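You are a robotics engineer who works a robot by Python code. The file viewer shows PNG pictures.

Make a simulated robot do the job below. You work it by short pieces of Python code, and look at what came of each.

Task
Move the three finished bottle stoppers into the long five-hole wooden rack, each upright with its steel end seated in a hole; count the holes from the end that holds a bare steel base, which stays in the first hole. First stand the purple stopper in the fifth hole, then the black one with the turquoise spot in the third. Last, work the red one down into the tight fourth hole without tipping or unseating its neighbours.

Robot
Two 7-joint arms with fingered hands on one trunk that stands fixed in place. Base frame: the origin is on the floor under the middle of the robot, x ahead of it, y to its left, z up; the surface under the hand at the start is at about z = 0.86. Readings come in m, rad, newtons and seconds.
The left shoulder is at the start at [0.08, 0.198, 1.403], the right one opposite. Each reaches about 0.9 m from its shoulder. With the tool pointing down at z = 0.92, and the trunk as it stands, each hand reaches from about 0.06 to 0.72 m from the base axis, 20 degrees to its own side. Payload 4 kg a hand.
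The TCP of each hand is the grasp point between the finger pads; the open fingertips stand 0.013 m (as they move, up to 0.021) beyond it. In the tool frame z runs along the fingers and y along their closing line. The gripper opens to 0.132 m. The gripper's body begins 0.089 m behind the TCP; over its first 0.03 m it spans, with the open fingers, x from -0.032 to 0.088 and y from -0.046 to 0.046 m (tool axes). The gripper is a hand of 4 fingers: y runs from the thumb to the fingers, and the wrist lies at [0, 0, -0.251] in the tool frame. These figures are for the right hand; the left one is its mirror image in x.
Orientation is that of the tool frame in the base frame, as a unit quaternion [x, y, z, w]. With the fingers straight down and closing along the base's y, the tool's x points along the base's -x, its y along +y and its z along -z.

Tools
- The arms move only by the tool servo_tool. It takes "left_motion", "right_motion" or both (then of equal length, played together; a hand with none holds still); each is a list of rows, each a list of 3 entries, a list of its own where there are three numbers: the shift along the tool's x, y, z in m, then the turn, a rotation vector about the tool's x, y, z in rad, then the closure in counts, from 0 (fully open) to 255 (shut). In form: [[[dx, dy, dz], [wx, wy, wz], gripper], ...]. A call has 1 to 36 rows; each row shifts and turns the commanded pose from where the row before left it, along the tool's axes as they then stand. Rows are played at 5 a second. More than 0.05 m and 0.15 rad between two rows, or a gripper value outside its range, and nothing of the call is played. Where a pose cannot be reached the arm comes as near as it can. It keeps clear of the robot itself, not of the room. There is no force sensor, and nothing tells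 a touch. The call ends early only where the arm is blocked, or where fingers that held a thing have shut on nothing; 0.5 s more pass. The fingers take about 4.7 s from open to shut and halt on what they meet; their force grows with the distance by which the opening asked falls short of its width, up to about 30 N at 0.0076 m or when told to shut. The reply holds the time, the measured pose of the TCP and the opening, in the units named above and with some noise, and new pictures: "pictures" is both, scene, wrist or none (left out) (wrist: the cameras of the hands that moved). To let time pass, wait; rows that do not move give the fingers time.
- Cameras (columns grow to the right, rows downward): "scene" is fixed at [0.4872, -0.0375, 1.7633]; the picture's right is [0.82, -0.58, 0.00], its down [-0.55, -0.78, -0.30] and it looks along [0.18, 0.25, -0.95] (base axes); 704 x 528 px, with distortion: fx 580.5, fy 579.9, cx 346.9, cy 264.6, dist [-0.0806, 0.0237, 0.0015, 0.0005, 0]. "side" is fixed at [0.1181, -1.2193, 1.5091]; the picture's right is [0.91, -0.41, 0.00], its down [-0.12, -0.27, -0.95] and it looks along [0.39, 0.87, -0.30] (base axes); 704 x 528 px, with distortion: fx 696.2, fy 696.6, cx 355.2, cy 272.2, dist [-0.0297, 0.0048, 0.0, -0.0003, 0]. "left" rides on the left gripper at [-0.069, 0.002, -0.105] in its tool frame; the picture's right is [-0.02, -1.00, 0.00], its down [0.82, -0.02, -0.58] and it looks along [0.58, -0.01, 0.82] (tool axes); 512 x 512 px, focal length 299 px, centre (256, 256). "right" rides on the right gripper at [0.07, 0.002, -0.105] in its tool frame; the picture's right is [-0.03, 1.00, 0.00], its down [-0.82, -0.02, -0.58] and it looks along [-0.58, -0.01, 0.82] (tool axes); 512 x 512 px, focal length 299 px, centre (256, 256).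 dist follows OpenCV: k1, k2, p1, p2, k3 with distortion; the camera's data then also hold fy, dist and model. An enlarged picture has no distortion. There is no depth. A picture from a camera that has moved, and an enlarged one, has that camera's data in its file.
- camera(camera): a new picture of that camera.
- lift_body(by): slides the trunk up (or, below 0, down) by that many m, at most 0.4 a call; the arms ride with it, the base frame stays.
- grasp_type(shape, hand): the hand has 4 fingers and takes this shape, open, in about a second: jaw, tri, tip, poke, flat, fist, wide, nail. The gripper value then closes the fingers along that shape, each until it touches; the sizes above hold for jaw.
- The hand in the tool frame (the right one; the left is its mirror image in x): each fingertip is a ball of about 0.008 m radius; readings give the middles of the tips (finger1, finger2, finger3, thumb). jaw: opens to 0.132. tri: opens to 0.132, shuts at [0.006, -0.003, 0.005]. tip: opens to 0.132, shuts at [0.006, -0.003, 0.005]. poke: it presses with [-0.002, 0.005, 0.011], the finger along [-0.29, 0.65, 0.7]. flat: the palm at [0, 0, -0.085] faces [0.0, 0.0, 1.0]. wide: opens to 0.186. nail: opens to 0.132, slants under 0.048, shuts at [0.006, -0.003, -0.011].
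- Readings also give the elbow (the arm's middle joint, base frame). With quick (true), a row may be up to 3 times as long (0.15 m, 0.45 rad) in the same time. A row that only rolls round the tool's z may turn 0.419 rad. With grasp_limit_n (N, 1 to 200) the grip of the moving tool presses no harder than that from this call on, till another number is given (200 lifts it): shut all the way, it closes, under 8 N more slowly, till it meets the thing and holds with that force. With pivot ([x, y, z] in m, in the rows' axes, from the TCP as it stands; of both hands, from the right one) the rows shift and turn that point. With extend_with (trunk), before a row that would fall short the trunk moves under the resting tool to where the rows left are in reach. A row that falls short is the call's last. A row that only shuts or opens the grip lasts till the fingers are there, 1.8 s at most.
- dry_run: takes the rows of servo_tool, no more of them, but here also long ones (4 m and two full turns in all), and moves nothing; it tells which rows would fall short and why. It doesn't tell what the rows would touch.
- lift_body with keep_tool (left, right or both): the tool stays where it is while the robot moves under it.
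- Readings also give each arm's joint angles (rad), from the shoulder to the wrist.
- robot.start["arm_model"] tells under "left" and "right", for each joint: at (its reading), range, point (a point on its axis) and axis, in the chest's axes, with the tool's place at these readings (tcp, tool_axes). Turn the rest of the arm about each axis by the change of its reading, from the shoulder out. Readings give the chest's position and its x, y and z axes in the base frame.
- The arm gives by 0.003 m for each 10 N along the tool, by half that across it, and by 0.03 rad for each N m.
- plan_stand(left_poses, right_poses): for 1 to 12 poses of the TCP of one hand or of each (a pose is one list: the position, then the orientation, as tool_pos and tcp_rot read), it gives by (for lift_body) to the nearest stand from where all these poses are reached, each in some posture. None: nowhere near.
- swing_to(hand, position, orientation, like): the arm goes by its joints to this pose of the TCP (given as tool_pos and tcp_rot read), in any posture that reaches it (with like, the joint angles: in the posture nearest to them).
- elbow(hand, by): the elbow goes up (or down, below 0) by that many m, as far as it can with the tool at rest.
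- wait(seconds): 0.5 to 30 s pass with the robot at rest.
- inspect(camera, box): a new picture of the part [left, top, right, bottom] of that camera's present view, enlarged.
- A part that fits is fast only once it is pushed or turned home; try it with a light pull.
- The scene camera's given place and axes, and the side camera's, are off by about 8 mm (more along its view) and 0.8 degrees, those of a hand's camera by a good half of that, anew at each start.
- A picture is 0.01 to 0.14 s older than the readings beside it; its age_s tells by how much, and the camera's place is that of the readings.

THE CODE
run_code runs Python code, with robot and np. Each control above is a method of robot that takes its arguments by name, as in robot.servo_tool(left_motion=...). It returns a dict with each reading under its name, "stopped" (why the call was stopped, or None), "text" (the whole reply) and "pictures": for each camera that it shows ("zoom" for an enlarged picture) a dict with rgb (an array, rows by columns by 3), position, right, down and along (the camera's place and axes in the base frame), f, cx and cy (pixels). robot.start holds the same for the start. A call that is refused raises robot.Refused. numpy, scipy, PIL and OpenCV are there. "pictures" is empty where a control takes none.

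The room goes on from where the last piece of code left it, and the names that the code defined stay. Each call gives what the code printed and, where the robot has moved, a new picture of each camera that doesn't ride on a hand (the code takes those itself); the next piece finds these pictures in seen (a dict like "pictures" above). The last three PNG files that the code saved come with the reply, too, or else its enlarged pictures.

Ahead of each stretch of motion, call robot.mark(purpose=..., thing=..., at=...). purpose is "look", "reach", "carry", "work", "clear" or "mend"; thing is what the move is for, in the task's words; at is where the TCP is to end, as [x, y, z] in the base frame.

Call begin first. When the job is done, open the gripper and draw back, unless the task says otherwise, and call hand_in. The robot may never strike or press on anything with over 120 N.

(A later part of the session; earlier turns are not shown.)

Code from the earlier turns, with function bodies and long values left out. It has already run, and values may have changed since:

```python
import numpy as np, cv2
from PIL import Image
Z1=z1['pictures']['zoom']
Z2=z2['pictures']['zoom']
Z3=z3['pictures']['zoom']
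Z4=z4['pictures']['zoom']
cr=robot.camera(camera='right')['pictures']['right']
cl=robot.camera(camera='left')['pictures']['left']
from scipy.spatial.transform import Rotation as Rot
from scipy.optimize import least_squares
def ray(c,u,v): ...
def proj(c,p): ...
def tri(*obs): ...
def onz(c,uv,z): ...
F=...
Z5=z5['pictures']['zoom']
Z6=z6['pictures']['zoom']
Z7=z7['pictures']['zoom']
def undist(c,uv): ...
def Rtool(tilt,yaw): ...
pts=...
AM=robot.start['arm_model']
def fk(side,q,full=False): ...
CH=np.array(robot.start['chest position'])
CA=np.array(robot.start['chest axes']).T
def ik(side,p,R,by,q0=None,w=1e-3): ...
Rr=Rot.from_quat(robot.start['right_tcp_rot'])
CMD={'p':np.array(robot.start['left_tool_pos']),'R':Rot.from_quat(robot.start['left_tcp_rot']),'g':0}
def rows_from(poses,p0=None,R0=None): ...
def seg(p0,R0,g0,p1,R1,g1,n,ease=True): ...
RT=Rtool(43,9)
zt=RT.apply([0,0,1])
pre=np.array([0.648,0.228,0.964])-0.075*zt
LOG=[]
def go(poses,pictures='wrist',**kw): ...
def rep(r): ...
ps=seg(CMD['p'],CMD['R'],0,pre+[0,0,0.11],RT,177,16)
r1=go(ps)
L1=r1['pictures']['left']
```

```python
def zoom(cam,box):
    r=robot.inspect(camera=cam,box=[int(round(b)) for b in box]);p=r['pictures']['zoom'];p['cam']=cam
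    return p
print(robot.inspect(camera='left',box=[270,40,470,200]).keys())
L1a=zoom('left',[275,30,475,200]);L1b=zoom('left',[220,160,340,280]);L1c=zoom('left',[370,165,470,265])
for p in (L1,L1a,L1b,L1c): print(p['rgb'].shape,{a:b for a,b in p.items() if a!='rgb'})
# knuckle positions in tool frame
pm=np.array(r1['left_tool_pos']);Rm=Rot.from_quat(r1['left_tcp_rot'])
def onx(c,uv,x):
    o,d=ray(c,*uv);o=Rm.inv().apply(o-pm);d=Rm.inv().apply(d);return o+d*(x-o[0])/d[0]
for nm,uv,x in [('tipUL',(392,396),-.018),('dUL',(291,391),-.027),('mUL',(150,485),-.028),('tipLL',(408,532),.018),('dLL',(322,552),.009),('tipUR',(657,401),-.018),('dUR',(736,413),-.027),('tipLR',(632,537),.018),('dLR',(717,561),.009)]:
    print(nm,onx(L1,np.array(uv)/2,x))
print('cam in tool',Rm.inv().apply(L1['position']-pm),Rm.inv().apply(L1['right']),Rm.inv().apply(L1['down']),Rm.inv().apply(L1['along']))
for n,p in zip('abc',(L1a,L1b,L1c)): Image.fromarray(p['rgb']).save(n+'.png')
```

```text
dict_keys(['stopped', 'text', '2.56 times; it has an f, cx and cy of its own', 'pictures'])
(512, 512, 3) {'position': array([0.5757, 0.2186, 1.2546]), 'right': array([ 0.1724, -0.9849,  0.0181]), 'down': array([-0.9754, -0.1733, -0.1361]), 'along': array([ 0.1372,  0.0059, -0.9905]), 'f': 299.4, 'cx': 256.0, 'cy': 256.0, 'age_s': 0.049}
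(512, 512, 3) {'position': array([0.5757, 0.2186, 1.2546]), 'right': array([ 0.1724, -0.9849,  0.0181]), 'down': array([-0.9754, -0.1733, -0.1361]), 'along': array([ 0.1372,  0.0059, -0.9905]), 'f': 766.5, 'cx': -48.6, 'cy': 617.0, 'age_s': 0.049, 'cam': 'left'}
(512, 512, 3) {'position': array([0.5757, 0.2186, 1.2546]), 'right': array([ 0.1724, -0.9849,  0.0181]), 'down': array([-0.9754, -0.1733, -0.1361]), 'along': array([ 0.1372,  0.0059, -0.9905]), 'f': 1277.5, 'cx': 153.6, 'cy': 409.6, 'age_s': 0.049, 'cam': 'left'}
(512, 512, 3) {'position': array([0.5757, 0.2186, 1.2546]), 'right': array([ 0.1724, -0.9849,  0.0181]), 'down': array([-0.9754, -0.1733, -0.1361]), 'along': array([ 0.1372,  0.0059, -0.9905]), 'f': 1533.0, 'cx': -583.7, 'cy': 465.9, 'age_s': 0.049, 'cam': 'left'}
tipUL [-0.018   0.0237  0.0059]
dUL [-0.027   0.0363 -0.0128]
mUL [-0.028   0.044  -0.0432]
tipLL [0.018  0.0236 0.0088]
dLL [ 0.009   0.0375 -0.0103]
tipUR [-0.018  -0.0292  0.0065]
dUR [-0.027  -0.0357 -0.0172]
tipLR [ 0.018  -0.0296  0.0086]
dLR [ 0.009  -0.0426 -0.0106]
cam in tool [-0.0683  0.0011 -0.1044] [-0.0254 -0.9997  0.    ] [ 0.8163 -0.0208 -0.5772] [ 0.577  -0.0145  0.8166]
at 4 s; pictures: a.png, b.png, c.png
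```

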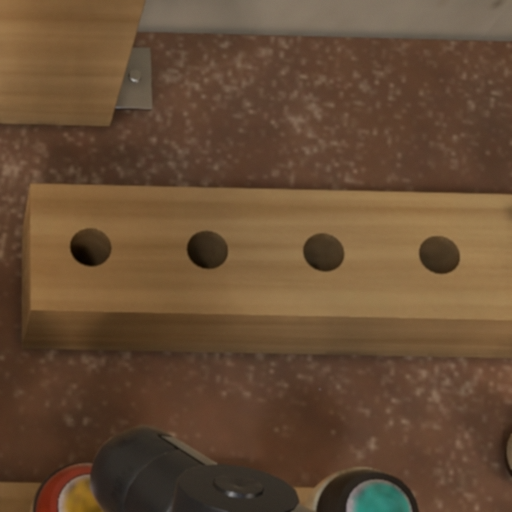

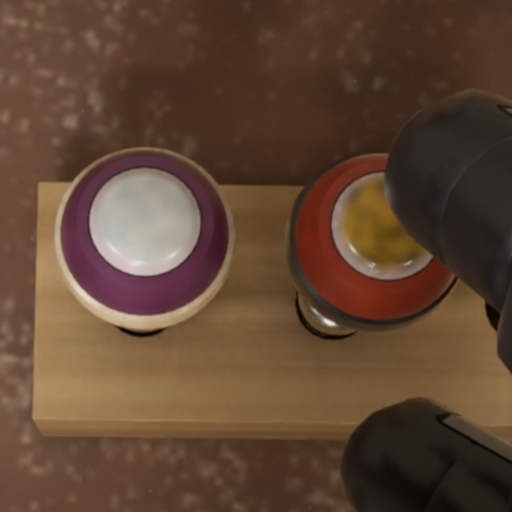

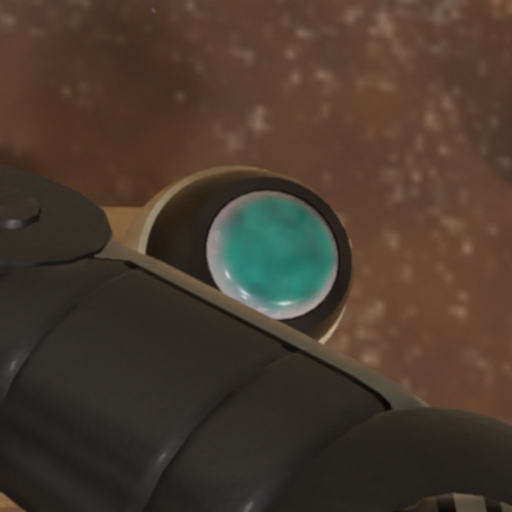

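```python
for p in (L1,L1a,L1b,L1c): p['cam']='left'
L1t=zoom('left',[165,150,365,320]);TIPS1=np.array(r1['left_fingertips'])
robot.mark(purpose='reach',thing='purple stopper',at=[0.649,0.228,0.962])
r2=robot.lift_body(by=-0.11,keep_tool='both');print(r2['text'])
def Rg(tilt,yaw): return Rtool(tilt,yaw)*Rot.from_euler('z',90,degrees=True)
pn=np.array(r2['left_tool_pos']);Rn=Rot.from_quat(r2['left_tcp_rot'])
for tilt in (35,38,41,44):
    R=Rg(tilt,9)
    for nm,tp in (('h4',[0.826,0.122]),('h3',[0.836,0.062])):
        ps=[(pre,R,130),([0.648,0.228,0.962],R,130),([0.648,0.228,1.03],R,130),(tp+[1.03],R,130),(tp+[0.95],R,130)]
        print(tilt,nm,robot.dry_run(left_motion=rows_from(ps,pn,Rn))['text'].split('\nleft fingertips')[0])
Image.fromarray(L1t['rgb']).save('a.png')
```

```text
time_s: 6.8
left_tool_pos: [0.5964, 0.22, 1.1319]
left_tcp_rot: [-0.072, 0.927, 0.028, 0.366]
left_gripper_width: 0.0396
left_shape: jaw
left_fingertips: [[-0.0178, 0.0283, 0.0056], [0.0182, 0.028, 0.006], [0.0179, -0.0283, 0.0052], [-0.018, -0.0285, 0.0045]]
left_joint angles: [-0.01, -0.274, 1.115, 1.525, 0.539, -1.979, 2.337]
left_elbow: [0.1846, 0.1977, 1.1216]
right_tool_pos: [0.6219, -0.1437, 1.1359]
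right_tcp_rot: [0.0, 1.0, -0.001, -0.001]
right_gripper_width: 0.1321
right_shape: jaw
right_fingertips: [[0.0182, 0.0737, 0.0057], [-0.0178, 0.0738, 0.0049], [-0.0178, -0.0737, 0.0052], [0.0176, -0.0735, 0.0052]]
right_joint angles: [-0.099, 0.564, 1.072, 0.429, 1.827, 2.88, 0.358]
right_elbow: [0.3332, -0.173, 1.2756]
right hand out of reach, approached as far as the arm can: row 1
trunk travel left (down, up): [-0.78, 0.06]
chest position: [0.0033, 0.0004, 1.3702]
chest axes: [[1.0, 0.0, -0.0027], [0.0, 1.0, -0.0002], [0.0027, 0.0002, 1.0]]
35 h4 every row is in reach
35 h3 left hand would fall short: row 5 (row 5: the arm is stretched; short by 0.069 m and 0.0 rad; the last pose is in reach with the trunk moved by -0.1 m; with extend_with the robot looks for a place from which the rows are in reach)
38 h4 every row is in reach
38 h3 left hand would fall short: row 5 (row 5: the arm is stretched; short by 0.039 m and 0.0 rad; the last pose is in reach with the trunk moved by -0.05 m; with extend_with the robot looks for a place from which the rows are in reach)
41 h4 every row is in reach
41 h3 left hand would fall short: row 5 (row 5: the arm is stretched; short by 0.02 m and 0.0 rad; the last pose is in reach with the trunk moved by -0.05 m; with extend_with the robot looks for a place from which the rows are in reach)
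44 h4 every row is in reach
44 h3 left hand would fall short: row 5 (row 5: the arm is stretched; short by 0.006 m and 0.0 rad; the last pose is in reach with the trunk moved by -0.05 m; with extend_with the robot looks for a place from which the rows are in reach)
at 7 s; pictures: scene, side, a.png
```

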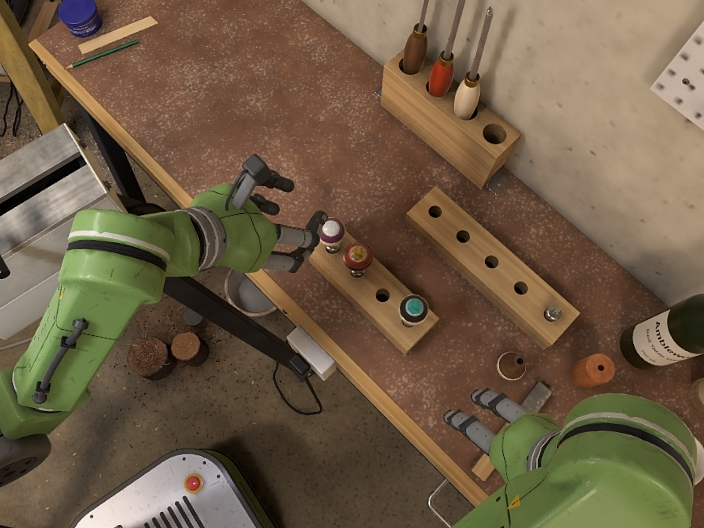

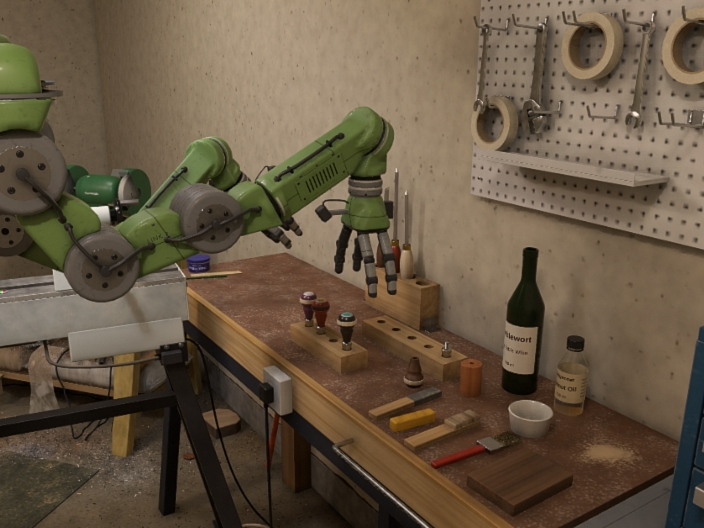

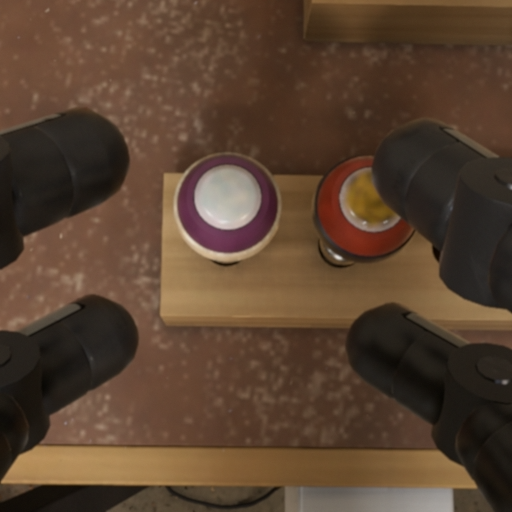

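```python
from scipy.ndimage import map_coordinates,gaussian_filter
for p in (Z1,Z2,Z7): p['cam']='scene'
for p in (Z3,Z4,Z5,Z6): p['cam']='side'
cr['cam']='right'
def circ_edge(c,uv,z,r,span=0.3,sign=0,ang=(0,360),n=72,fixr=False,draw=None):
    """fit a horizontal circle at height z near pixel uv; returns centre pixel, radius, rms, inliers"""
    img=gaussian_filter(c['rgb'].astype(float),(0.8,0.8,0));C=onz(c,uv,z);r0=r
    for it in range(2):
        P=[];sp=span if it==0 else span*0.6
        for a in np.radians(np.linspace(ang[0],ang[1],n,endpoint=False)):
            rr=r*np.linspace(1-sp,1+sp,81);pts_=C+np.outer(rr,[np.cos(a),np.sin(a),0]);q=proj(c,pts_)
            v=np.stack([map_coordinates(img[...,k],[q[:,1],q[:,0]],order=1,mode='nearest') for k in range(3)],1)
            v=gaussian_filter(v,(2,0));g=np.gradient(v,axis=0)
            s=np.linalg.norm(g,axis=1) if sign==0 else sign*g.sum(1)
            P.append(pts_[np.argmax(s)])
        P=np.array(P)
        f=lambda x:np.hypot(P[:,0]-x[0],P[:,1]-x[1])-(r0 if fixr else x[2])
        s=least_squares(f,[C[0],C[1],r],loss='cauchy',f_scale=0.00025)
        C=np.array([s.x[0],s.x[1],z]);r=r0 if fixr else s.x[2]
    e=f(s.x);inl=np.abs(e)<0.0005
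    return proj(c,C),r,np.sqrt(np.mean(e[inl]**2)) if inl.any() else 9,inl.mean()
OBS=[]
def add(name,c,uv,sig=0.0003): OBS.append((name,c,np.array(uv,float),sig))
def addc(name,c,uv,z,r,sign,**k):
    q,rr,e,inl=circ_edge(c,uv,z,r,sign=sign,**k);print(name,c['cam'],uv,q.round(1),'d mm',round(rr*2e3,2),'rms',round(e*1e3,2),'inl',round(inl,2))
    add(name,c,q,0.0002)
for nm,a,b,c_ in [('h5',(184,103),(356,215),(91,247)),('h4',(260,171),(408,242),(207,249)),('h3',(339,241),(463,271),(323,252)),('h2',(420,312),(522,302),(439,254))]:
    addc(nm,Z2,a,0.898,0.0105,1);addc(nm,Z3,b,0.898,0.0105,1);addc(nm,L1a,c_,0.898,0.0105,1)
for nm,a,b,(cc,c_) in [('purple',(232,118),(214,57),(L1b,(145,221))),('red',(314,196),(277,91),(L1b,(387,225))),('black',(488,361),(414,166),(L1c,(272,254)))]:
    addc(nm,Z1,a,0.977,0.012,-1,span=0.2);addc(nm,Z4,b,0.977,0.012,-1,span=0.2,ang=(150,345));addc(nm,cc,c_,0.977,0.012,-1,span=0.12)
addc('sh',Z1,(390,325),0.898,0.0105,1);addc('sh',Z4,(343,301),0.898,0.0105,1)
add('sh',cr,(989/2-.25,335/2-.25),0.0007);add('h2',cr,(363-.25,290-.25),0.0007)
for k in ('sc1','sc2','sc3','lc1','lc2','lc3','lc4'):
    for c_,uv in F[k]: add(k,c_,uv,0.0008)
add('sc1',L1b,(32,418),0.0005);add('lc1',L1a,(30,183),0.0006);add('lc2',L1a,(29,310),0.0008)
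def ball_fit(c,uv,rpx,ang):
    img=gaussian_filter(c['rgb'].astype(float),(0.8,0.8,0));ch=img[...,0]-img[...,2]*0.7;P=[]
    for a in np.radians(np.linspace(*ang,40)):
        q=np.array(uv)+np.outer(rpx*np.linspace(.75,1.25,101),[np.cos(a),np.sin(a)])
        v=gaussian_filter(map_coordinates(ch,[q[:,1],q[:,0]],order=1),2);P.append(q[np.argmax(np.gradient(v))])
    D=np.array([ray(c,*p)[1] for p in P])
    s=least_squares(lambda x:(np.arccos(np.clip(D@ray(c,x[0],x[1])[1],-1,1))*c['f']-x[2]),[uv[0],uv[1],rpx],loss='cauchy',f_scale=0.7)
    return s.x,np.std(s.fun)
TB=[ball_fit(L1t,(83,158),46,(-90,60)),ball_fit(L1t,(100,336),38,(-100,50)),ball_fit(L1t,(384,343),38,(135,280)),ball_fit(L1t,(418,166),45,(140,280))]
for (x,e),t in zip(TB,TIPS1):
    print(x,e,'pred',proj(L1t,pm+Rm.apply(t)),'r mm',x[2]/L1t['f']*np.linalg.norm(pm+Rm.apply(t)-L1t['position'])*1e3)
```

```text
h5 scene (184, 103) [184.2 103.1] d mm 21.46 rms 0.1 inl 1.0
h5 side (356, 215) [355.9 214.5] d mm 20.86 rms 0.22 inl 0.88
h5 left (91, 247) [ 90.3 246.7] d mm 20.7 rms 0.09 inl 1.0
h4 scene (260, 171) [260.3 170.6] d mm 21.45 rms 0.09 inl 1.0
h4 side (408, 242) [408. 242.] d mm 20.85 rms 0.2 inl 0.88
h4 left (207, 249) [207.1 249.3] d mm 20.77 rms 0.09 inl 1.0
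h3 scene (339, 241) [338.9 240. ] d mm 21.5 rms 0.08 inl 1.0
h3 side (463, 271) [463.3 271.1] d mm 20.93 rms 0.21 inl 0.88
h3 left (323, 252) [323.3 251.8] d mm 20.82 rms 0.09 inl 1.0
h2 scene (420, 312) [419.6 311.6] d mm 21.52 rms 0.08 inl 1.0
h2 side (522, 302) [522. 302.] d mm 20.95 rms 0.22 inl 0.89
h2 left (439, 254) [439.  254.4] d mm 20.88 rms 0.08 inl 1.0
purple scene (232, 118) [231.4 118.1] d mm 25.02 rms 0.08 inl 1.0
purple side (214, 57) [213.8  56.7] d mm 24.48 rms 0.16 inl 0.94
purple left (145, 221) [144.5 221.2] d mm 24.84 rms 0.04 inl 1.0
red scene (314, 196) [314.4 196.6] d mm 25.08 rms 0.07 inl 1.0
red side (277, 91) [276.8  91.4] d mm 24.52 rms 0.17 inl 0.92
red left (387, 225) [386.6 225.2] d mm 24.86 rms 0.15 inl 0.85
black scene (488, 361) [488.2 361. ] d mm 25.23 rms 0.08 inl 1.0
black side (414, 166) [413.7 166.9] d mm 24.53 rms 0.18 inl 0.97
black left (272, 254) [271.9 254.1] d mm 24.87 rms 0.08 inl 0.9
sh scene (390, 325) [389.9 324.3] d mm 21.7 rms 0.07 inl 1.0
sh side (343, 301) [343.4 301.7] d mm 21.22 rms 0.2 inl 0.97
[ 82.2381 158.4877  44.3656] 0.37387535164278735 pred [ 57.0065 155.5108] r mm 7.179266810605609
[ 95.8015 338.4004  40.7549] 0.7375936417686552 pred [ 80.0922 346.6838] r mm 7.586499871202156
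[387.1244 346.023   40.2153] 0.6776927860187673 pred [382.3851 352.5386] r mm 7.4763541937348705
[417.9758 169.8876  43.8029] 1.0959508787888474 pred [416.438  173.0955] r mm 7.0596212499148265
at 7 s; pictures: none, as the robot has not moved
```

```python
# nominal mount of left camera in tool frame (average of readings)
def mount_of(c,p,R): return R.inv().apply(c['position']-p),np.stack([R.inv().apply(c[k]) for k in('right','down','along')],1)
MT=np.array([-0.0685,0.0017,-0.1047]);MR=Rot.from_matrix(mount_of(L1,pm,Rm)[1]).as_matrix()
print(mount_of(cl,np.array(robot.start['left_tool_pos']),Rot.from_quat(robot.start['left_tcp_rot'])))
TIPOBS=[(L1t,x[:2],np.array([np.sign(t[0])*0.018,np.sign(t[1])*0.0279,0.0052])) for (x,e),t in zip(TB,TIPS1)]
CAMS=['scene','side','left','right'];PRI={'scene':(.006,.012,.012),'side':(.006,.012,.012),'left':(.003,.005,.007),'right':(.003,.005,.007)}
def corr(c,x):
    B=Rot.from_matrix(np.stack([c['right'],c['down'],c['along']],1)).as_matrix();d=dict(c)
    d['position']=c['position']+B@x[:3];B=B@Rot.from_rotvec(x[3:6]).as_matrix()
    d['right'],d['down'],d['along']=B.T;return d
def vkey(c): return tuple(np.round(c['position'],4))
def BA(verbose=True):
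    global CAL,PT,VCOR
    names=sorted({o[0] for o in OBS});init={n:tri(*[(o[1],o[2]) for o in OBS if o[0]==n])[0] for n in names}
    views=sorted({vkey(o[1]) for o in OBS if o[1]['cam']=='left'})
    x0=np.r_[np.zeros(24+2+6*len(views)),np.concatenate([init[n] for n in names])];o0=26+6*len(views)
    def f(x):
        cal={k:x[6*i:6*i+6] for i,k in enumerate(CAMS)};P={n:x[o0+3*i:o0+3*i+3] for i,n in enumerate(names)};vc={v:x[26+6*i:32+6*i] for i,v in enumerate(views)};r=[];cache={}
        for n,c,uv,sg in OBS:
            if id(c) not in cache: cache[id(c)]=corr(c,cal[c['cam']]+(vc[vkey(c)] if c['cam']=='left' else 0))
            cc=cache[id(c)];z=(P[n]-cc['position'])@cc['along']
            r+=list((proj(cc,P[n])-uv)*z/c['f']/sg)
        for c,uv,t in TIPOBS:
            ct=dict(c);ct['position']=MT;ct['right'],ct['down'],ct['along']=MR.T;cc=corr(ct,cal['left'])
            tt=t+[0,-np.sign(t[1])*x[24],x[25]];r+=list((proj(cc,tt)-uv)*0.125/c['f']/0.0005)
        for k in CAMS: a,b,g=PRI[k];r+=list(cal[k]/[a,a,b,g,g,g])
        for v in views: r+=list(vc[v]/([.0004]*3+[.002]*3))
        r+=[(x[24]-.0005)/.001,(x[25]-.0008)/.001]
        for grp,sg in ((['h2','h3','h4','h5','lc1','lc2','lc3','lc4'],.0002),(['sh','sc1','sc2','sc3'],.0002),(['purple','red','black'],.0005)):
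            zz=np.array([P[g][2] for g in grp]);r+=list((zz-zz.mean())/sg)
        return np.array(r)
    s=least_squares(f,x0,x_scale=0.001,loss='soft_l1',f_scale=2);x=s.x;sd=np.sqrt(np.diag(np.linalg.inv(s.jac.T@s.jac)))
    CAL={k:x[6*i:6*i+6] for i,k in enumerate(CAMS)};PT={n:x[o0+3*i:o0+3*i+3] for i,n in enumerate(names)};VCOR={v:x[26+6*i:32+6*i] for i,v in enumerate(views)}
    print('cost',s.cost,len(s.fun)-len(x),'tipoff',x[24:26])
    for i,k in enumerate(CAMS): print(k,CAL[k],sd[6*i:6*i+6])
    for i,n in enumerate(names): print(n,PT[n],(sd[o0+3*i:o0+3*i+3]*1e3).round(1))
    for i,o in enumerate(OBS):
        if np.abs(s.fun[2*i:2*i+2]).max()>2.5: print('outlier',o[0],o[1]['cam'],s.fun[2*i:2*i+2])
def cal(c): return corr(c,CAL[c['cam']]+(VCOR.get(vkey(c),0) if c['cam']=='left' else 0))
BA()
# silhouette profile of the black stopper from the side zoom
c=cal(Z5);ax=PT['black']
def rh(c,uv,ax):
    o,d=ray(c,*uv);t=((ax-o)[:2]@d[:2])/(d[:2]@d[:2]);p=o+d*t;return (np.hypot(*(p-ax)[:2])*1e3).round(1),((p[2]-ax[2])*1e3).round(1)
for uv in [(286,94),(397,94),(268,100),(414,100),(256,122),(427,122),(250,133),(433,133),(247,152),(436,152),(249,170),(433,170),(262,190),(419,190),(277,222),(403,222),(276,243),(404,243),(300,345),(292,358),(389,358),(293,418),(386,418)]: print(uv,rh(c,uv,ax))
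```

```text
(array([-0.0674,  0.0031, -0.105 ]), array([[-0.0257,  0.8165,  0.5769],
       [-0.9997, -0.0198, -0.0166],
       [-0.0022, -0.5772,  0.8167]]))
cost 14.086395411060089 68 tipoff [0.0006 0.0008]
scene [ 0.0036 -0.0019  0.0097  0.0109  0.0005 -0.0015] [0.0029 0.0031 0.004  0.0041 0.0038 0.0033]
side [ 0.0001 -0.0036 -0.0049  0.0022  0.0047 -0.007 ] [0.0046 0.0042 0.0096 0.0027 0.0029 0.0035]
left [-0.0025  0.0012 -0.004   0.0033  0.0016 -0.0026] [0.0006 0.0008 0.0019 0.0042 0.0037 0.0034]
right [ 0.0006 -0.0014  0.0058  0.0038  0.0017  0.0006] [0.0024 0.0023 0.0025 0.0051 0.0053 0.0042]
black [0.682  0.0694 0.9794] [1.4 1.2 2.8]
h2 [0.8537 0.0092 0.9003] [2.4 1.8 3.4]
h3 [0.8439 0.0682 0.9003] [2.3 1.5 3.4]
h4 [0.834  0.1272 0.9003] [2.2 1.4 3.4]
h5 [0.8242 0.1862 0.9003] [2.1 1.3 3.4]
lc1 [0.8536 0.2218 0.9003] [2.4 1.5 3.4]
lc2 [0.785  0.2109 0.9003] [2.  1.4 3.4]
lc3 [ 0.9027 -0.0745  0.9003] [2.8 2.3 3.4]
lc4 [ 0.8346 -0.0857  0.9003] [2.4 2.3 3.4]
purple [0.655  0.2316 0.9795] [1.2 0.9 2.8]
red [0.664  0.1776 0.9795] [1.3 0.8 2.8]
sc1 [0.616  0.2557 0.9   ] [1.4 1.2 3.2]
sc2 [0.6519 0.0336 0.8999] [1.6 1.5 3.2]
sc3 [0.7211 0.0449 0.9   ] [1.8 1.6 3.2]
sh [0.6729 0.1233 0.9   ] [1.5 1.1 3.2]
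(286, 94) (np.float64(12.3), np.float64(-0.0))
(397, 94) (np.float64(12.9), np.float64(0.1))
(268, 100) (np.float64(16.4), np.float64(-1.5))
(414, 100) (np.float64(16.7), np.float64(-1.3))
(256, 122) (np.float64(19.1), np.float64(-6.8))
(427, 122) (np.float64(19.7), np.float64(-6.6))
(250, 133) (np.float64(20.5), np.float64(-9.5))
(433, 133) (np.float64(21.1), np.float64(-9.3))
(247, 152) (np.float64(21.1), np.float64(-14.1))
(436, 152) (np.float64(21.8), np.float64(-13.9))
(249, 170) (np.float64(20.7), np.float64(-18.5))
(433, 170) (np.float64(21.2), np.float64(-18.3))
(262, 190) (np.float64(17.7), np.float64(-23.4))
(419, 190) (np.float64(18.1), np.float64(-23.2))
(277, 222) (np.float64(14.3), np.float64(-31.2))
(403, 222) (np.float64(14.5), np.float64(-31.1))
(276, 243) (np.float64(14.5), np.float64(-36.4))
(404, 243) (np.float64(14.7), np.float64(-36.2))
(300, 345) (np.float64(9.0), np.float64(-61.6))
(292, 358) (np.float64(10.8), np.float64(-64.8))
(389, 358) (np.float64(11.5), np.float64(-64.7))
(293, 418) (np.float64(10.5), np.float64(-79.7))
(386, 418) (np.float64(10.9), np.float64(-79.6))
at 7 s; pictures: none, as the robot has not moved
```

```python
YAW=9.4;TILT=40
def grasp_pose(cap,tilt=TILT,yaw=YAW):
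    R=Rg(tilt,yaw);fw=np.array([np.cos(np.radians(yaw)),np.sin(np.radians(yaw)),0])
    return np.array(cap)+0.0012*fw+[0,0,-0.015]-0.0045*R.apply([0,0,1]),R
gp,RG=grasp_pose(PT['purple']);zg=RG.apply([0,0,1]);print(gp)
robot.mark(purpose='reach',thing='purple stopper',at=[float(x) for x in gp])
r3=robot.lift_body(by=-0.08)
CMD['p']=np.array(r3['left_tool_pos']);CMD['R']=Rot.from_quat(r3['left_tcp_rot']);rep(r3)
ps=seg(CMD['p'],CMD['R'],177,gp-0.05*zg,RG,157,15)
print(robot.dry_run(left_motion=rows_from(ps))['text'])
r4=go(ps)
L2=r4['pictures']['left'];L2['cam']='left'
Image.fromarray(L2['rgb']).resize((1024,1024),Image.LANCZOS).save('a.png')
for k in PT: print(k,(proj(cal(L2),PT[k])).round(1))
```

```text
[0.6533 0.2314 0.968 ]
t 8.3 stopped None pos [0.597  0.2197 1.0524] err mm [0. 0. 0.] rot err deg [0. 0. 0.] w 0.0396
  tips [[-0.0178, 0.0283, 0.0056], [0.0182, 0.028, 0.006], [0.0179, -0.0283, 0.0052], [-0.018, -0.0285, 0.0045]] q [-0.012, -0.267, 1.103, 1.536, 0.539, -1.983, 2.34] chest [0.0027, -0.0009, 1.2913]
every row is in reach
left fingertips at the last pose, as now bent (base frame): [[0.649, 0.214, 1.019], [0.643, 0.249, 1.019], [0.6, 0.242, 0.984], [0.606, 0.206, 0.984]]
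t 11.7 stopped None pos [0.6218 0.2268 1.0059] err mm [ 0.2  0.7 -0.4] rot err deg [ 0.22 -0.04 -0.26] w 0.0494
  tips [[-0.0185, 0.0326, 0.0063], [0.0179, 0.033, 0.0061], [0.0181, -0.0327, 0.0053], [-0.0186, -0.0332, 0.0047]] q [0.007, -0.12, 0.887, 1.51, 0.522, -1.925, 0.74] chest [0.0027, -0.0009, 1.2913]
black [ 237.4 -463.8]
h2 [ 110.  -401.8]
h3 [ 134.7 -200.1]
h4 [151.7 -61.9]
h5 [164.1  39. ]
lc1 [147.   77.3]
lc2 [194.6  84.4]
lc3 [   4.8 -819.3]
lc4 [   90.  -1193.5]
purple [240.7 202. ]
red [240.1  86.6]
sc1 [352.5 220.3]
sc2 [ 525.6 -498.1]
sc3 [ 309.1 -338.4]
sh [346.9 -49.5]
at 12 s; pictures: scene, side, a.png
```

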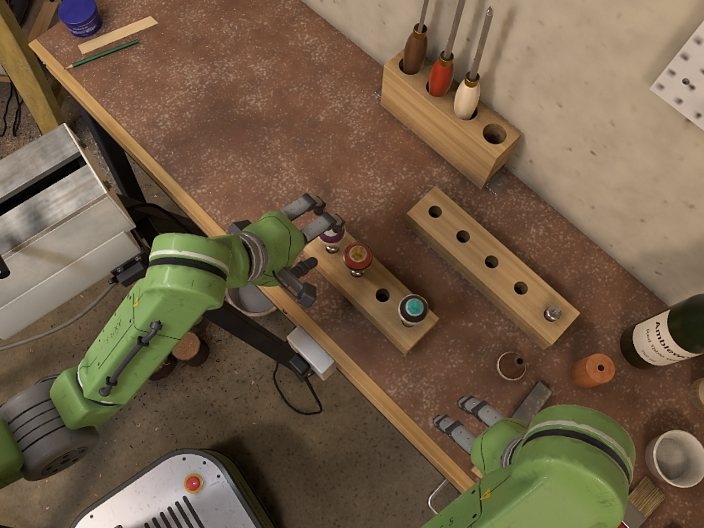

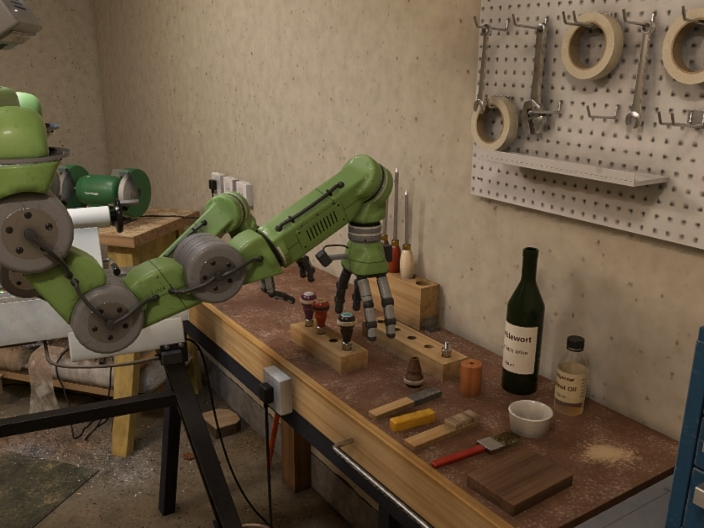

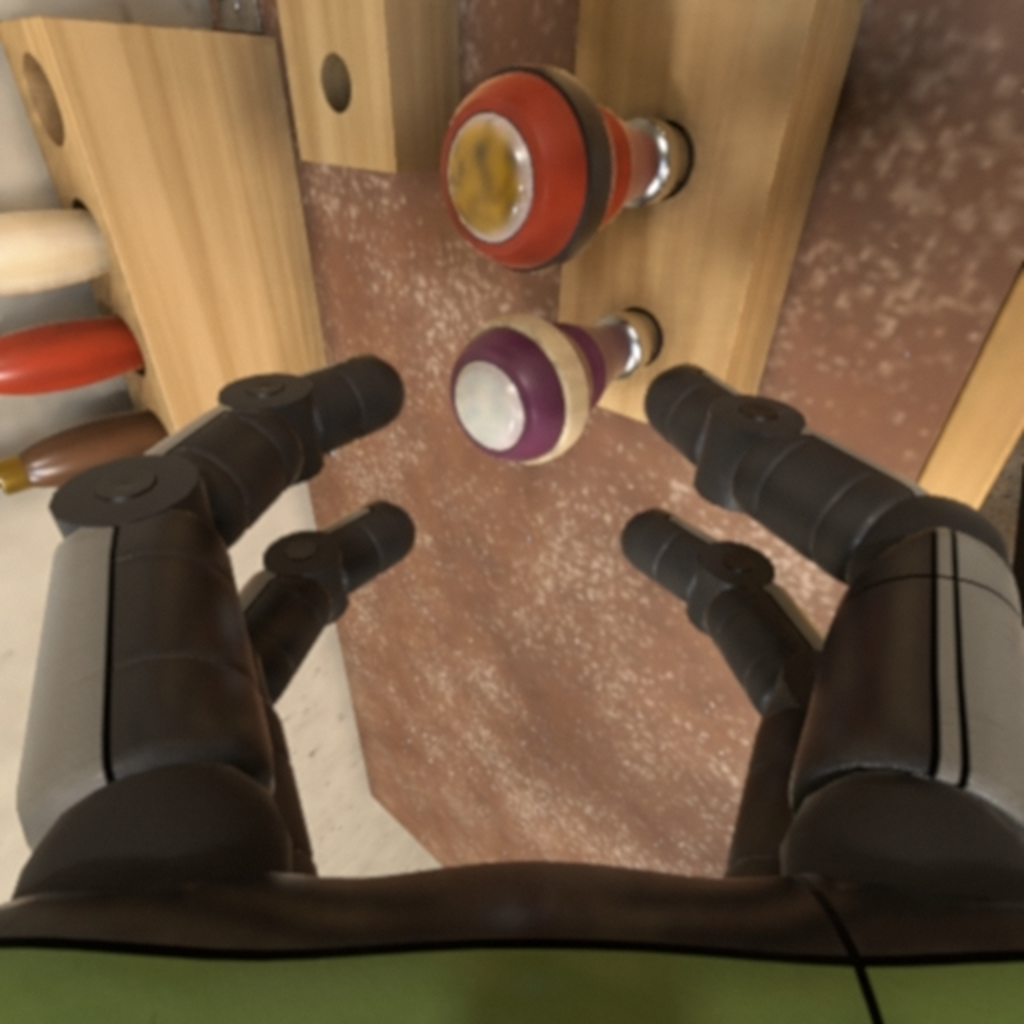

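```python
L2a=zoom('left',[215,140,345,270]);L2b=zoom('left',[215,20,355,160]);L2c=zoom('left',[120,0,220,100]);L2t=zoom('left',[155,140,375,330])
Image.fromarray(np.vstack([np.hstack([L2a['rgb'],L2b['rgb']]),np.hstack([L2c['rgb'],L2t['rgb']])])).save('a.png')
def conv(c0,uv,c1):
    o,d=ray(c0,*uv);return tuple(proj(c1,o+d*0.2).round(1))
addc('purple',L2a,conv(L2,(244,202.5),L2a),0.977,0.012,-1,span=0.15)
addc('red',L2b,conv(L2,(245,88.5),L2b),0.977,0.012,-1,span=0.15)
addc('h5',L2c,conv(L2,(168,41),L2c),0.898,0.0105,1)
Z8=zoom('side',[250,235,350,325]);Image.fromarray(Z8['rgb']).save('b.png')
Z9=zoom('scene',[285,185,375,275]);Image.fromarray(Z9['rgb']).save('c.png')
p4=np.array(r4['left_tool_pos']);R4=Rot.from_quat(r4['left_tcp_rot'])
T4=np.array([[-.018,.0328,.0055],[.018,.0328,.0055],[.018,-.0328,.0052],[-.018,-.0328,.005]])
for c in (Z8,Z9,L2t): print(proj(cal(c),p4+R4.apply(T4)).round(1))
```

```text
purple left (np.float64(114.2), np.float64(246.2)) [113.6 249.6] d mm 24.12 rms 0.09 inl 1.0
red left (np.float64(109.7), np.float64(250.5)) [106.1 256.9] d mm 23.99 rms 0.03 inl 1.0
h5 left (np.float64(245.8), np.float64(209.9)) [245.4 214. ] d mm 20.65 rms 0.06 inl 1.0
[[412.7 254. ]
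 [368.2 230.5]
 [259.1 350.7]
 [301.7 376.3]]
[[390.  246.6]
 [283.8 145.2]
 [141.8 346.9]
 [242.5 446.8]]
[[ 53.8 172.2]
 [ 74.6 334.9]
 [393.  343.3]
 [426.  183.8]]
at 12 s; pictures: a.png, b.png, c.png
```

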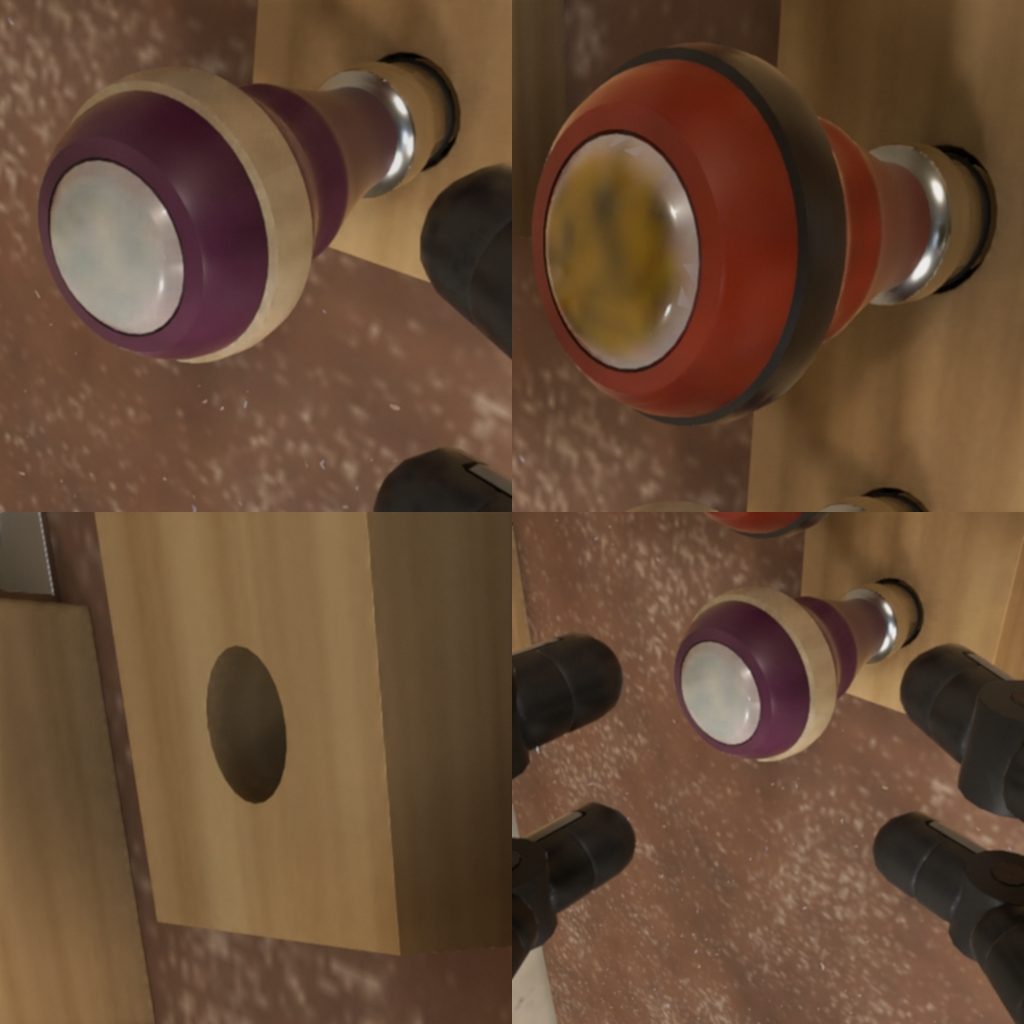

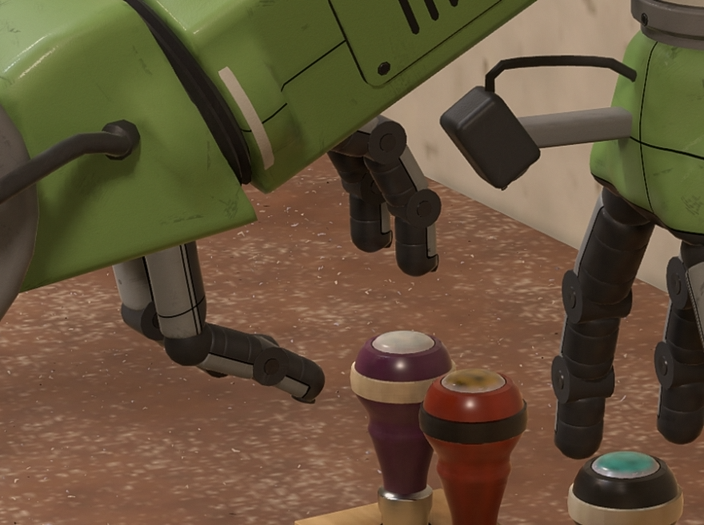

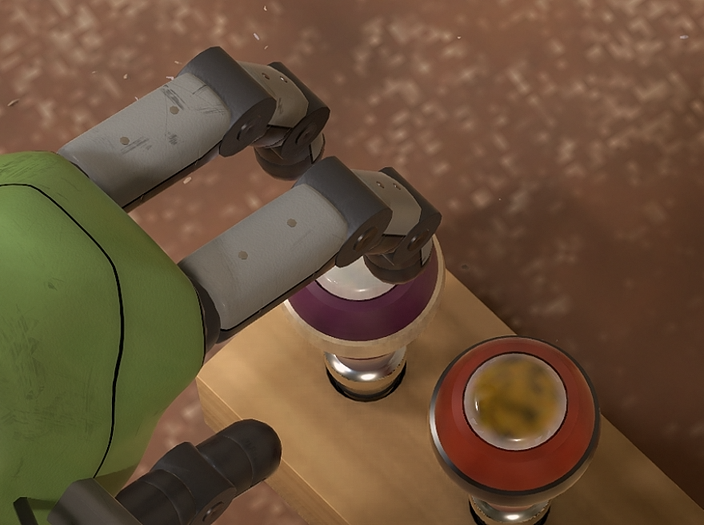

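```python
add('lc1',L2c,(157,409),0.0005);add('lc2',L2c,(400,443),0.0005)
WOBS=[]
for c,i,uv in [(Z8,0,(415,257)),(Z8,1,(370,233)),(Z8,3,(305,380)),(Z9,0,(395,251)),(Z9,1,(288,148)),(Z9,3,(250,451))]:
    WOBS.append((c,np.array(uv,float),p4,R4,T4[i]))
for t,(uv,r_,an) in zip(T4,[((65,166),45,(-90,60)),((84,331),39,(-100,50)),((401,340),39,(135,280)),((433,178),44,(140,280))]):
    x,e=ball_fit(L2t,uv,r_,an);print(x,e);TIPOBS.append((L2t,x[:2],t))
GROUPS=[(['h2','h3','h4','h5','lc1','lc2','lc3','lc4'],.0002),(['sh','sc1','sc2','sc3'],.0002),(['purple','red','black'],.0005)]
def BA(verbose=True):
    global CAL,PT,VCOR
    names=sorted({o[0] for o in OBS});init={n:tri(*[(o[1],o[2]) for o in OBS if o[0]==n])[0] for n in names}
    views=sorted({vkey(o[1]) for o in OBS if o[1]['cam']=='left'})
    x0=np.r_[np.zeros(24+2+6*len(views)),np.concatenate([init[n] for n in names])];o0=26+6*len(views)
    def f(x):
        cal={k:x[6*i:6*i+6] for i,k in enumerate(CAMS)};P={n:x[o0+3*i:o0+3*i+3] for i,n in enumerate(names)};vc={v:x[26+6*i:32+6*i] for i,v in enumerate(views)};r=[];cache={}
        for n,c,uv,sg in OBS:
            if id(c) not in cache: cache[id(c)]=corr(c,cal[c['cam']]+(vc[vkey(c)] if c['cam']=='left' else 0))
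            cc=cache[id(c)];z=(P[n]-cc['position'])@cc['along']
            r+=list((proj(cc,P[n])-uv)*z/c['f']/sg)
        for c,uv,t in TIPOBS:
            ct=dict(c);ct['position']=MT;ct['right'],ct['down'],ct['along']=MR.T;cc=corr(ct,cal['left'])
            tt=t+[0,-np.sign(t[1])*x[24],x[25]];r+=list((proj(cc,tt)-uv)*0.125/c['f']/0.0006)
        for c,uv,p,R,t in WOBS:
            cc=corr(c,cal[c['cam']]);W=p+R.apply(t+[0,-np.sign(t[1])*x[24],x[25]]);z=(W-cc['position'])@cc['along']
            r+=list((proj(cc,W)-uv)*z/c['f']/0.0008)
        for k in CAMS: a,b,g=PRI[k];r+=list(cal[k]/[a,a,b,g,g,g])
        for v in views: r+=list(vc[v]/([.0004]*3+[.002]*3))
        r+=[(x[24]-.0005)/.001,(x[25]-.0008)/.001]
        for grp,sg in GROUPS:
            zz=np.array([P[g][2] for g in grp]);r+=list((zz-zz.mean())/sg)
        return np.array(r)
    s=least_squares(f,x0,x_scale=0.001,loss='soft_l1',f_scale=2);x=s.x;sd=np.sqrt(np.diag(np.linalg.inv(s.jac.T@s.jac)))
    CAL={k:x[6*i:6*i+6] for i,k in enumerate(CAMS)};PT={n:x[o0+3*i:o0+3*i+3] for i,n in enumerate(names)};VCOR={v:x[26+6*i:32+6*i] for i,v in enumerate(views)}
    print('cost',s.cost,len(s.fun)-len(x),'tipoff',x[24:26])
    for i,k in enumerate(CAMS): print(k,CAL[k],sd[6*i:6*i+6])
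    for i,n in enumerate(names): print(n,PT[n],(sd[o0+3*i:o0+3*i+3]*1e3).round(1))
    for i,o in enumerate(OBS):
        if np.abs(s.fun[2*i:2*i+2]).max()>2.5: print('outlier',o[0],o[1]['cam'],s.fun[2*i:2*i+2])
BA();print(VCOR)
```

```text
[ 66.7628 166.2447  40.9644] 0.23300113854893076
[ 84.3325 330.1488  37.0363] 0.6364389205337443
[399.5581 338.7475  37.0927] 0.47688333264805977
[433.0416 177.8928  41.7865] 0.43371502423955477
cost 20.92615431820301 98 tipoff [0.0003 0.0008]
scene [ 0.004  -0.0008  0.0102  0.013  -0.0011 -0.0023] [0.0024 0.0023 0.0036 0.0029 0.0029 0.0026]
side [ 0.0003 -0.005  -0.0047  0.0013  0.0042 -0.0057] [0.0042 0.0033 0.0076 0.002  0.0027 0.0021]
left [-0.0022  0.0013 -0.0048  0.0031 -0.0014 -0.0044] [0.0004 0.0006 0.0012 0.0023 0.0023 0.0027]
right [ 0.0014 -0.0016  0.0062  0.0043  0.0032  0.0005] [0.0023 0.0022 0.0021 0.0047 0.0051 0.0041]
black [0.6817 0.0705 0.9793] [0.8 0.8 1. ]
h2 [0.8537 0.0108 0.8996] [1.5 1.2 1.3]
h3 [0.8438 0.0699 0.8996] [1.4 1.  1.3]
h4 [0.834  0.1289 0.8996] [1.3 0.8 1.3]
h5 [0.8241 0.1879 0.8997] [1.3 0.7 1.3]
lc1 [0.8536 0.2237 0.8996] [1.4 0.8 1.3]
lc2 [0.7848 0.2125 0.8996] [1.2 0.7 1.3]
lc3 [ 0.9027 -0.0729  0.8996] [1.8 1.6 1.3]
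lc4 [ 0.8346 -0.0842  0.8996] [1.6 1.7 1.3]
purple [0.6546 0.2327 0.9793] [0.7 0.5 1. ]
red [0.6636 0.1788 0.9793] [0.8 0.5 1. ]
sc1 [0.6154 0.2571 0.8997] [0.9 0.7 1.2]
sc2 [0.6517 0.0349 0.8996] [1.  1.1 1.2]
sc3 [0.7208 0.0462 0.8997] [1.2 1.2 1.2]
sh [0.6726 0.1247 0.8997] [0.8 0.7 1.2]
{(np.float64(0.5668), np.float64(0.1479), np.float64(1.0854)): array([-0.0007,  0.0002, -0.0001, -0.0002, -0.0021, -0.0005]), (np.float64(0.5757), np.float64(0.2186), np.float64(1.2546)): array([-0.0002,  0.0001,  0.    , -0.0003, -0.0008,  0.0002])}
at 12 s; pictures: none, as the robot has not moved
```

```python
gp,RG=grasp_pose(PT['purple']);print(gp)
robot.mark(purpose='reach',thing='purple stopper',at=[float(x) for x in gp])
ps=seg(CMD['p'],CMD['R'],157,gp,RG,178,7)+[(gp,RG,182),(gp,RG,255)]
r5=go(ps,grasp_limit_n=14)
print(r5['text'])
L3=r5['pictures']['left'];L3['cam']='left'
L3a=zoom('left',[170,110,400,340])
Za=zoom('side',[270,255,350,345])
Image.fromarray(np.hstack([L3['rgb'],L3a['rgb']])).save('a.png');Image.fromarray(Za['rgb']).save('b.png')
```

```text
[0.653  0.2325 0.9678]
t 14.9 stopped None pos [0.6516 0.2343 0.9669] err mm [-1.4  1.8 -0.9] rot err deg [ 0.19 -0.07 -0.18] w 0.0233
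  tips [[-0.017, 0.018, 0.0046], [0.0179, 0.0183, 0.0041], [0.0175, -0.0179, 0.0046], [-0.0203, -0.0181, 0.0057]] q [0.024, -0.035, 0.778, 1.408, 0.45, -1.752, 0.656] chest [0.0027, -0.001, 1.2913]
time_s: 14.9
left_tool_pos: [0.6516, 0.2343, 0.9669]
left_tcp_rot: [0.609, 0.715, 0.262, 0.221]
left_gripper_width: 0.0233
left_shape: jaw
left_fingertips: [[-0.017, 0.018, 0.0046], [0.0179, 0.0183, 0.0041], [0.0175, -0.0179, 0.0046], [-0.0203, -0.0181, 0.0057]]
left_joint angles: [0.024, -0.035, 0.778, 1.408, 0.45, -1.752, 0.656]
left_elbow: [0.2134, 0.2018, 1.0234]
right_tool_pos: [0.62, -0.144, 1.0555]
right_tcp_rot: [0.0, 1.0, -0.001, -0.001]
right_gripper_width: 0.1321
right_shape: jaw
right_fingertips: [[0.0182, 0.0737, 0.0057], [-0.0178, 0.0738, 0.0049], [-0.0178, -0.0737, 0.0052], [0.0176, -0.0735, 0.0052]]
right_joint angles: [-0.099, 0.564, 1.066, 0.436, 1.829, 2.88, 0.358]
right_elbow: [0.3344, -0.1713, 1.1953]
left joints allow a turn about the tool's z of: [3.665, -2.269]
trunk travel left (down, up): [-0.7, 0.14]
chest position: [0.0027, -0.001, 1.2913]
chest axes: [[1.0, 0.0, -0.0028], [0.0, 1.0, -0.0001], [0.0028, 0.0001, 1.0]]
at 15 s; pictures: scene, side, a.png, b.png
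```

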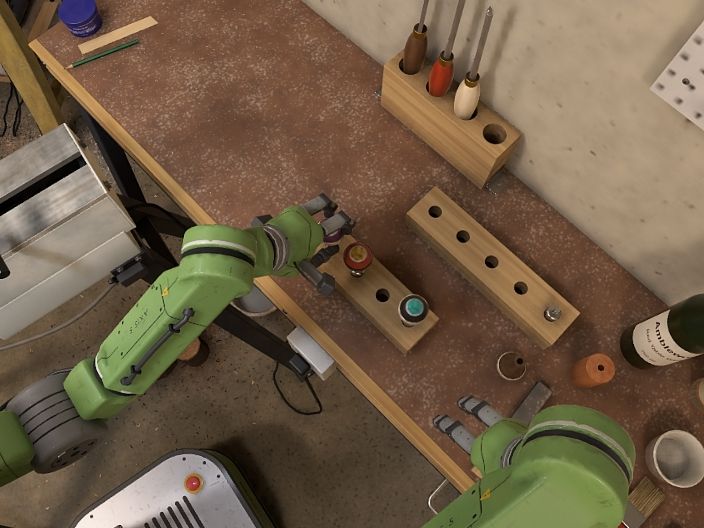

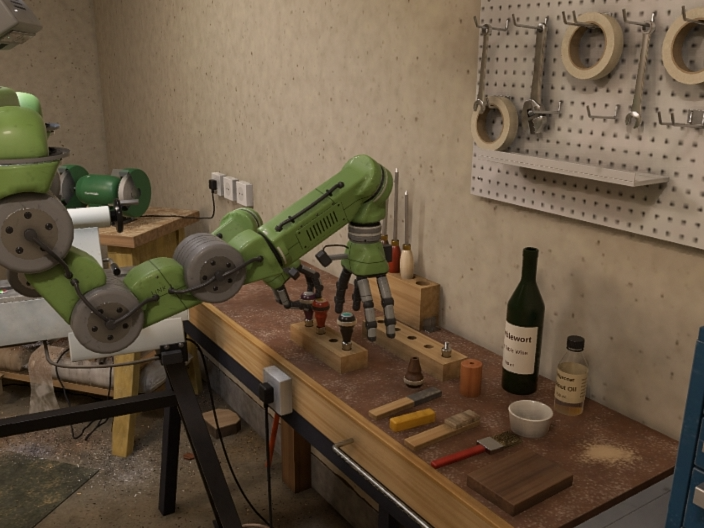

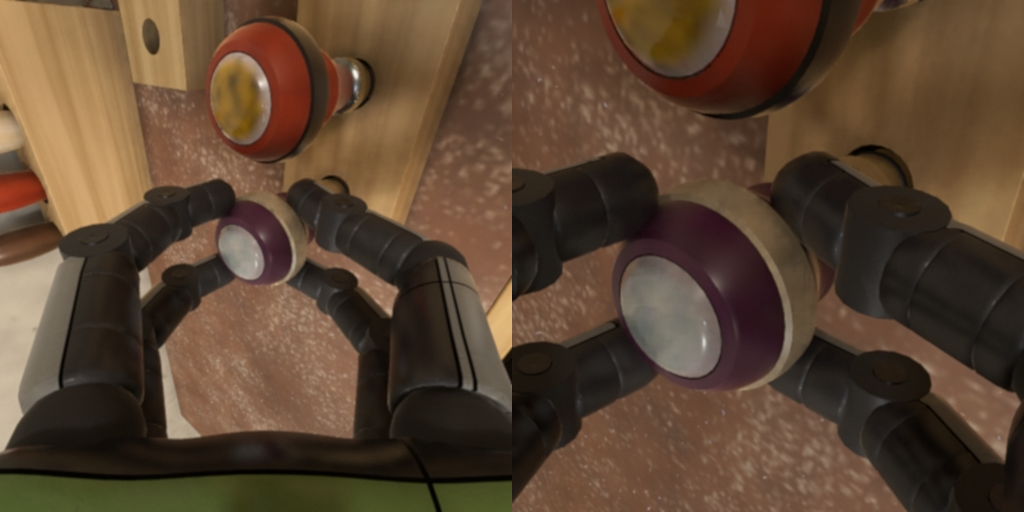

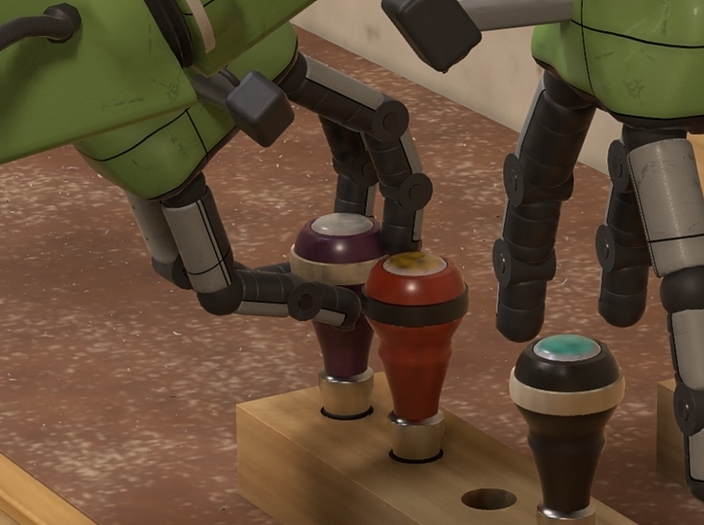

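```python
Zb=zoom('side',[280,280,335,335]);Zc=zoom('scene',[300,200,370,270]);L3b=zoom('left',[190,160,330,300])
def cap_c(c,uv,z=0.9793,**k):
    q,r,e,i=circ_edge(cal(c),uv,z,0.0124,sign=-1,span=0.15,**k);print('  cap',c['cam'],q.round(1),round(r*2e3,2),round(e*1e3,2),i);return q
qa=cap_c(L3a,(158,316));qb=cap_c(Za,(341,226),ang=(150,345))
print(tri((cal(L3a),qa),(cal(Za),qb)),onz(cal(L3a),qa,0.9793),onz(cal(Za),qb,0.9793),PT['purple'])
qr=cap_c(L3,(240,99));print(onz(cal(L3),qr,0.9793),PT['red'])
p5=np.array(r5['left_tool_pos']);R5=Rot.from_quat(r5['left_tcp_rot'])
W=p5+R5.apply(np.array(r5['left_fingertips']));print(W,proj(cal(Zb),W),proj(cal(Zc),W),proj(cal(L3b),W))
for n,p in zip('abc',(Zb,Zc,L3b)): Image.fromarray(p['rgb']).save(n+'.png')
```

```text
cap left [155.5 318.6] 25.2 0.2 0.9583333333333334
  cap side [341.4 225.1] 24.8 0.21 0.9027777777777778
(array([0.6528, 0.2307, 0.9808]), array([0.0002, 0.0002])) [0.6542 0.2324 0.9793] [0.6541 0.2345 0.9793] [0.6546 0.2327 0.9793]
  cap left [237.9 101.3] 25.1 0.11 1.0
[0.6639 0.1768 0.9793] [0.6636 0.1788 0.9793]
[[0.6708 0.2202 0.9749]
 [0.6652 0.2546 0.9756]
 [0.6382 0.2499 0.9519]
 [0.6448 0.2127 0.9508]] [[443.2311 155.5583]
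 [372.1029 114.038 ]
 [278.3531 223.6161]
 [355.7807 271.8592]] [[428.7121 224.5068]
 [303.0617 104.6835]
 [208.5319 242.2842]
 [342.943  370.0034]] [[115.2789 170.8794]
 [122.0407 412.3152]
 [393.7771 414.3548]
 [430.8478 149.3017]]
at 15 s; pictures: a.png, b.png, c.png
```

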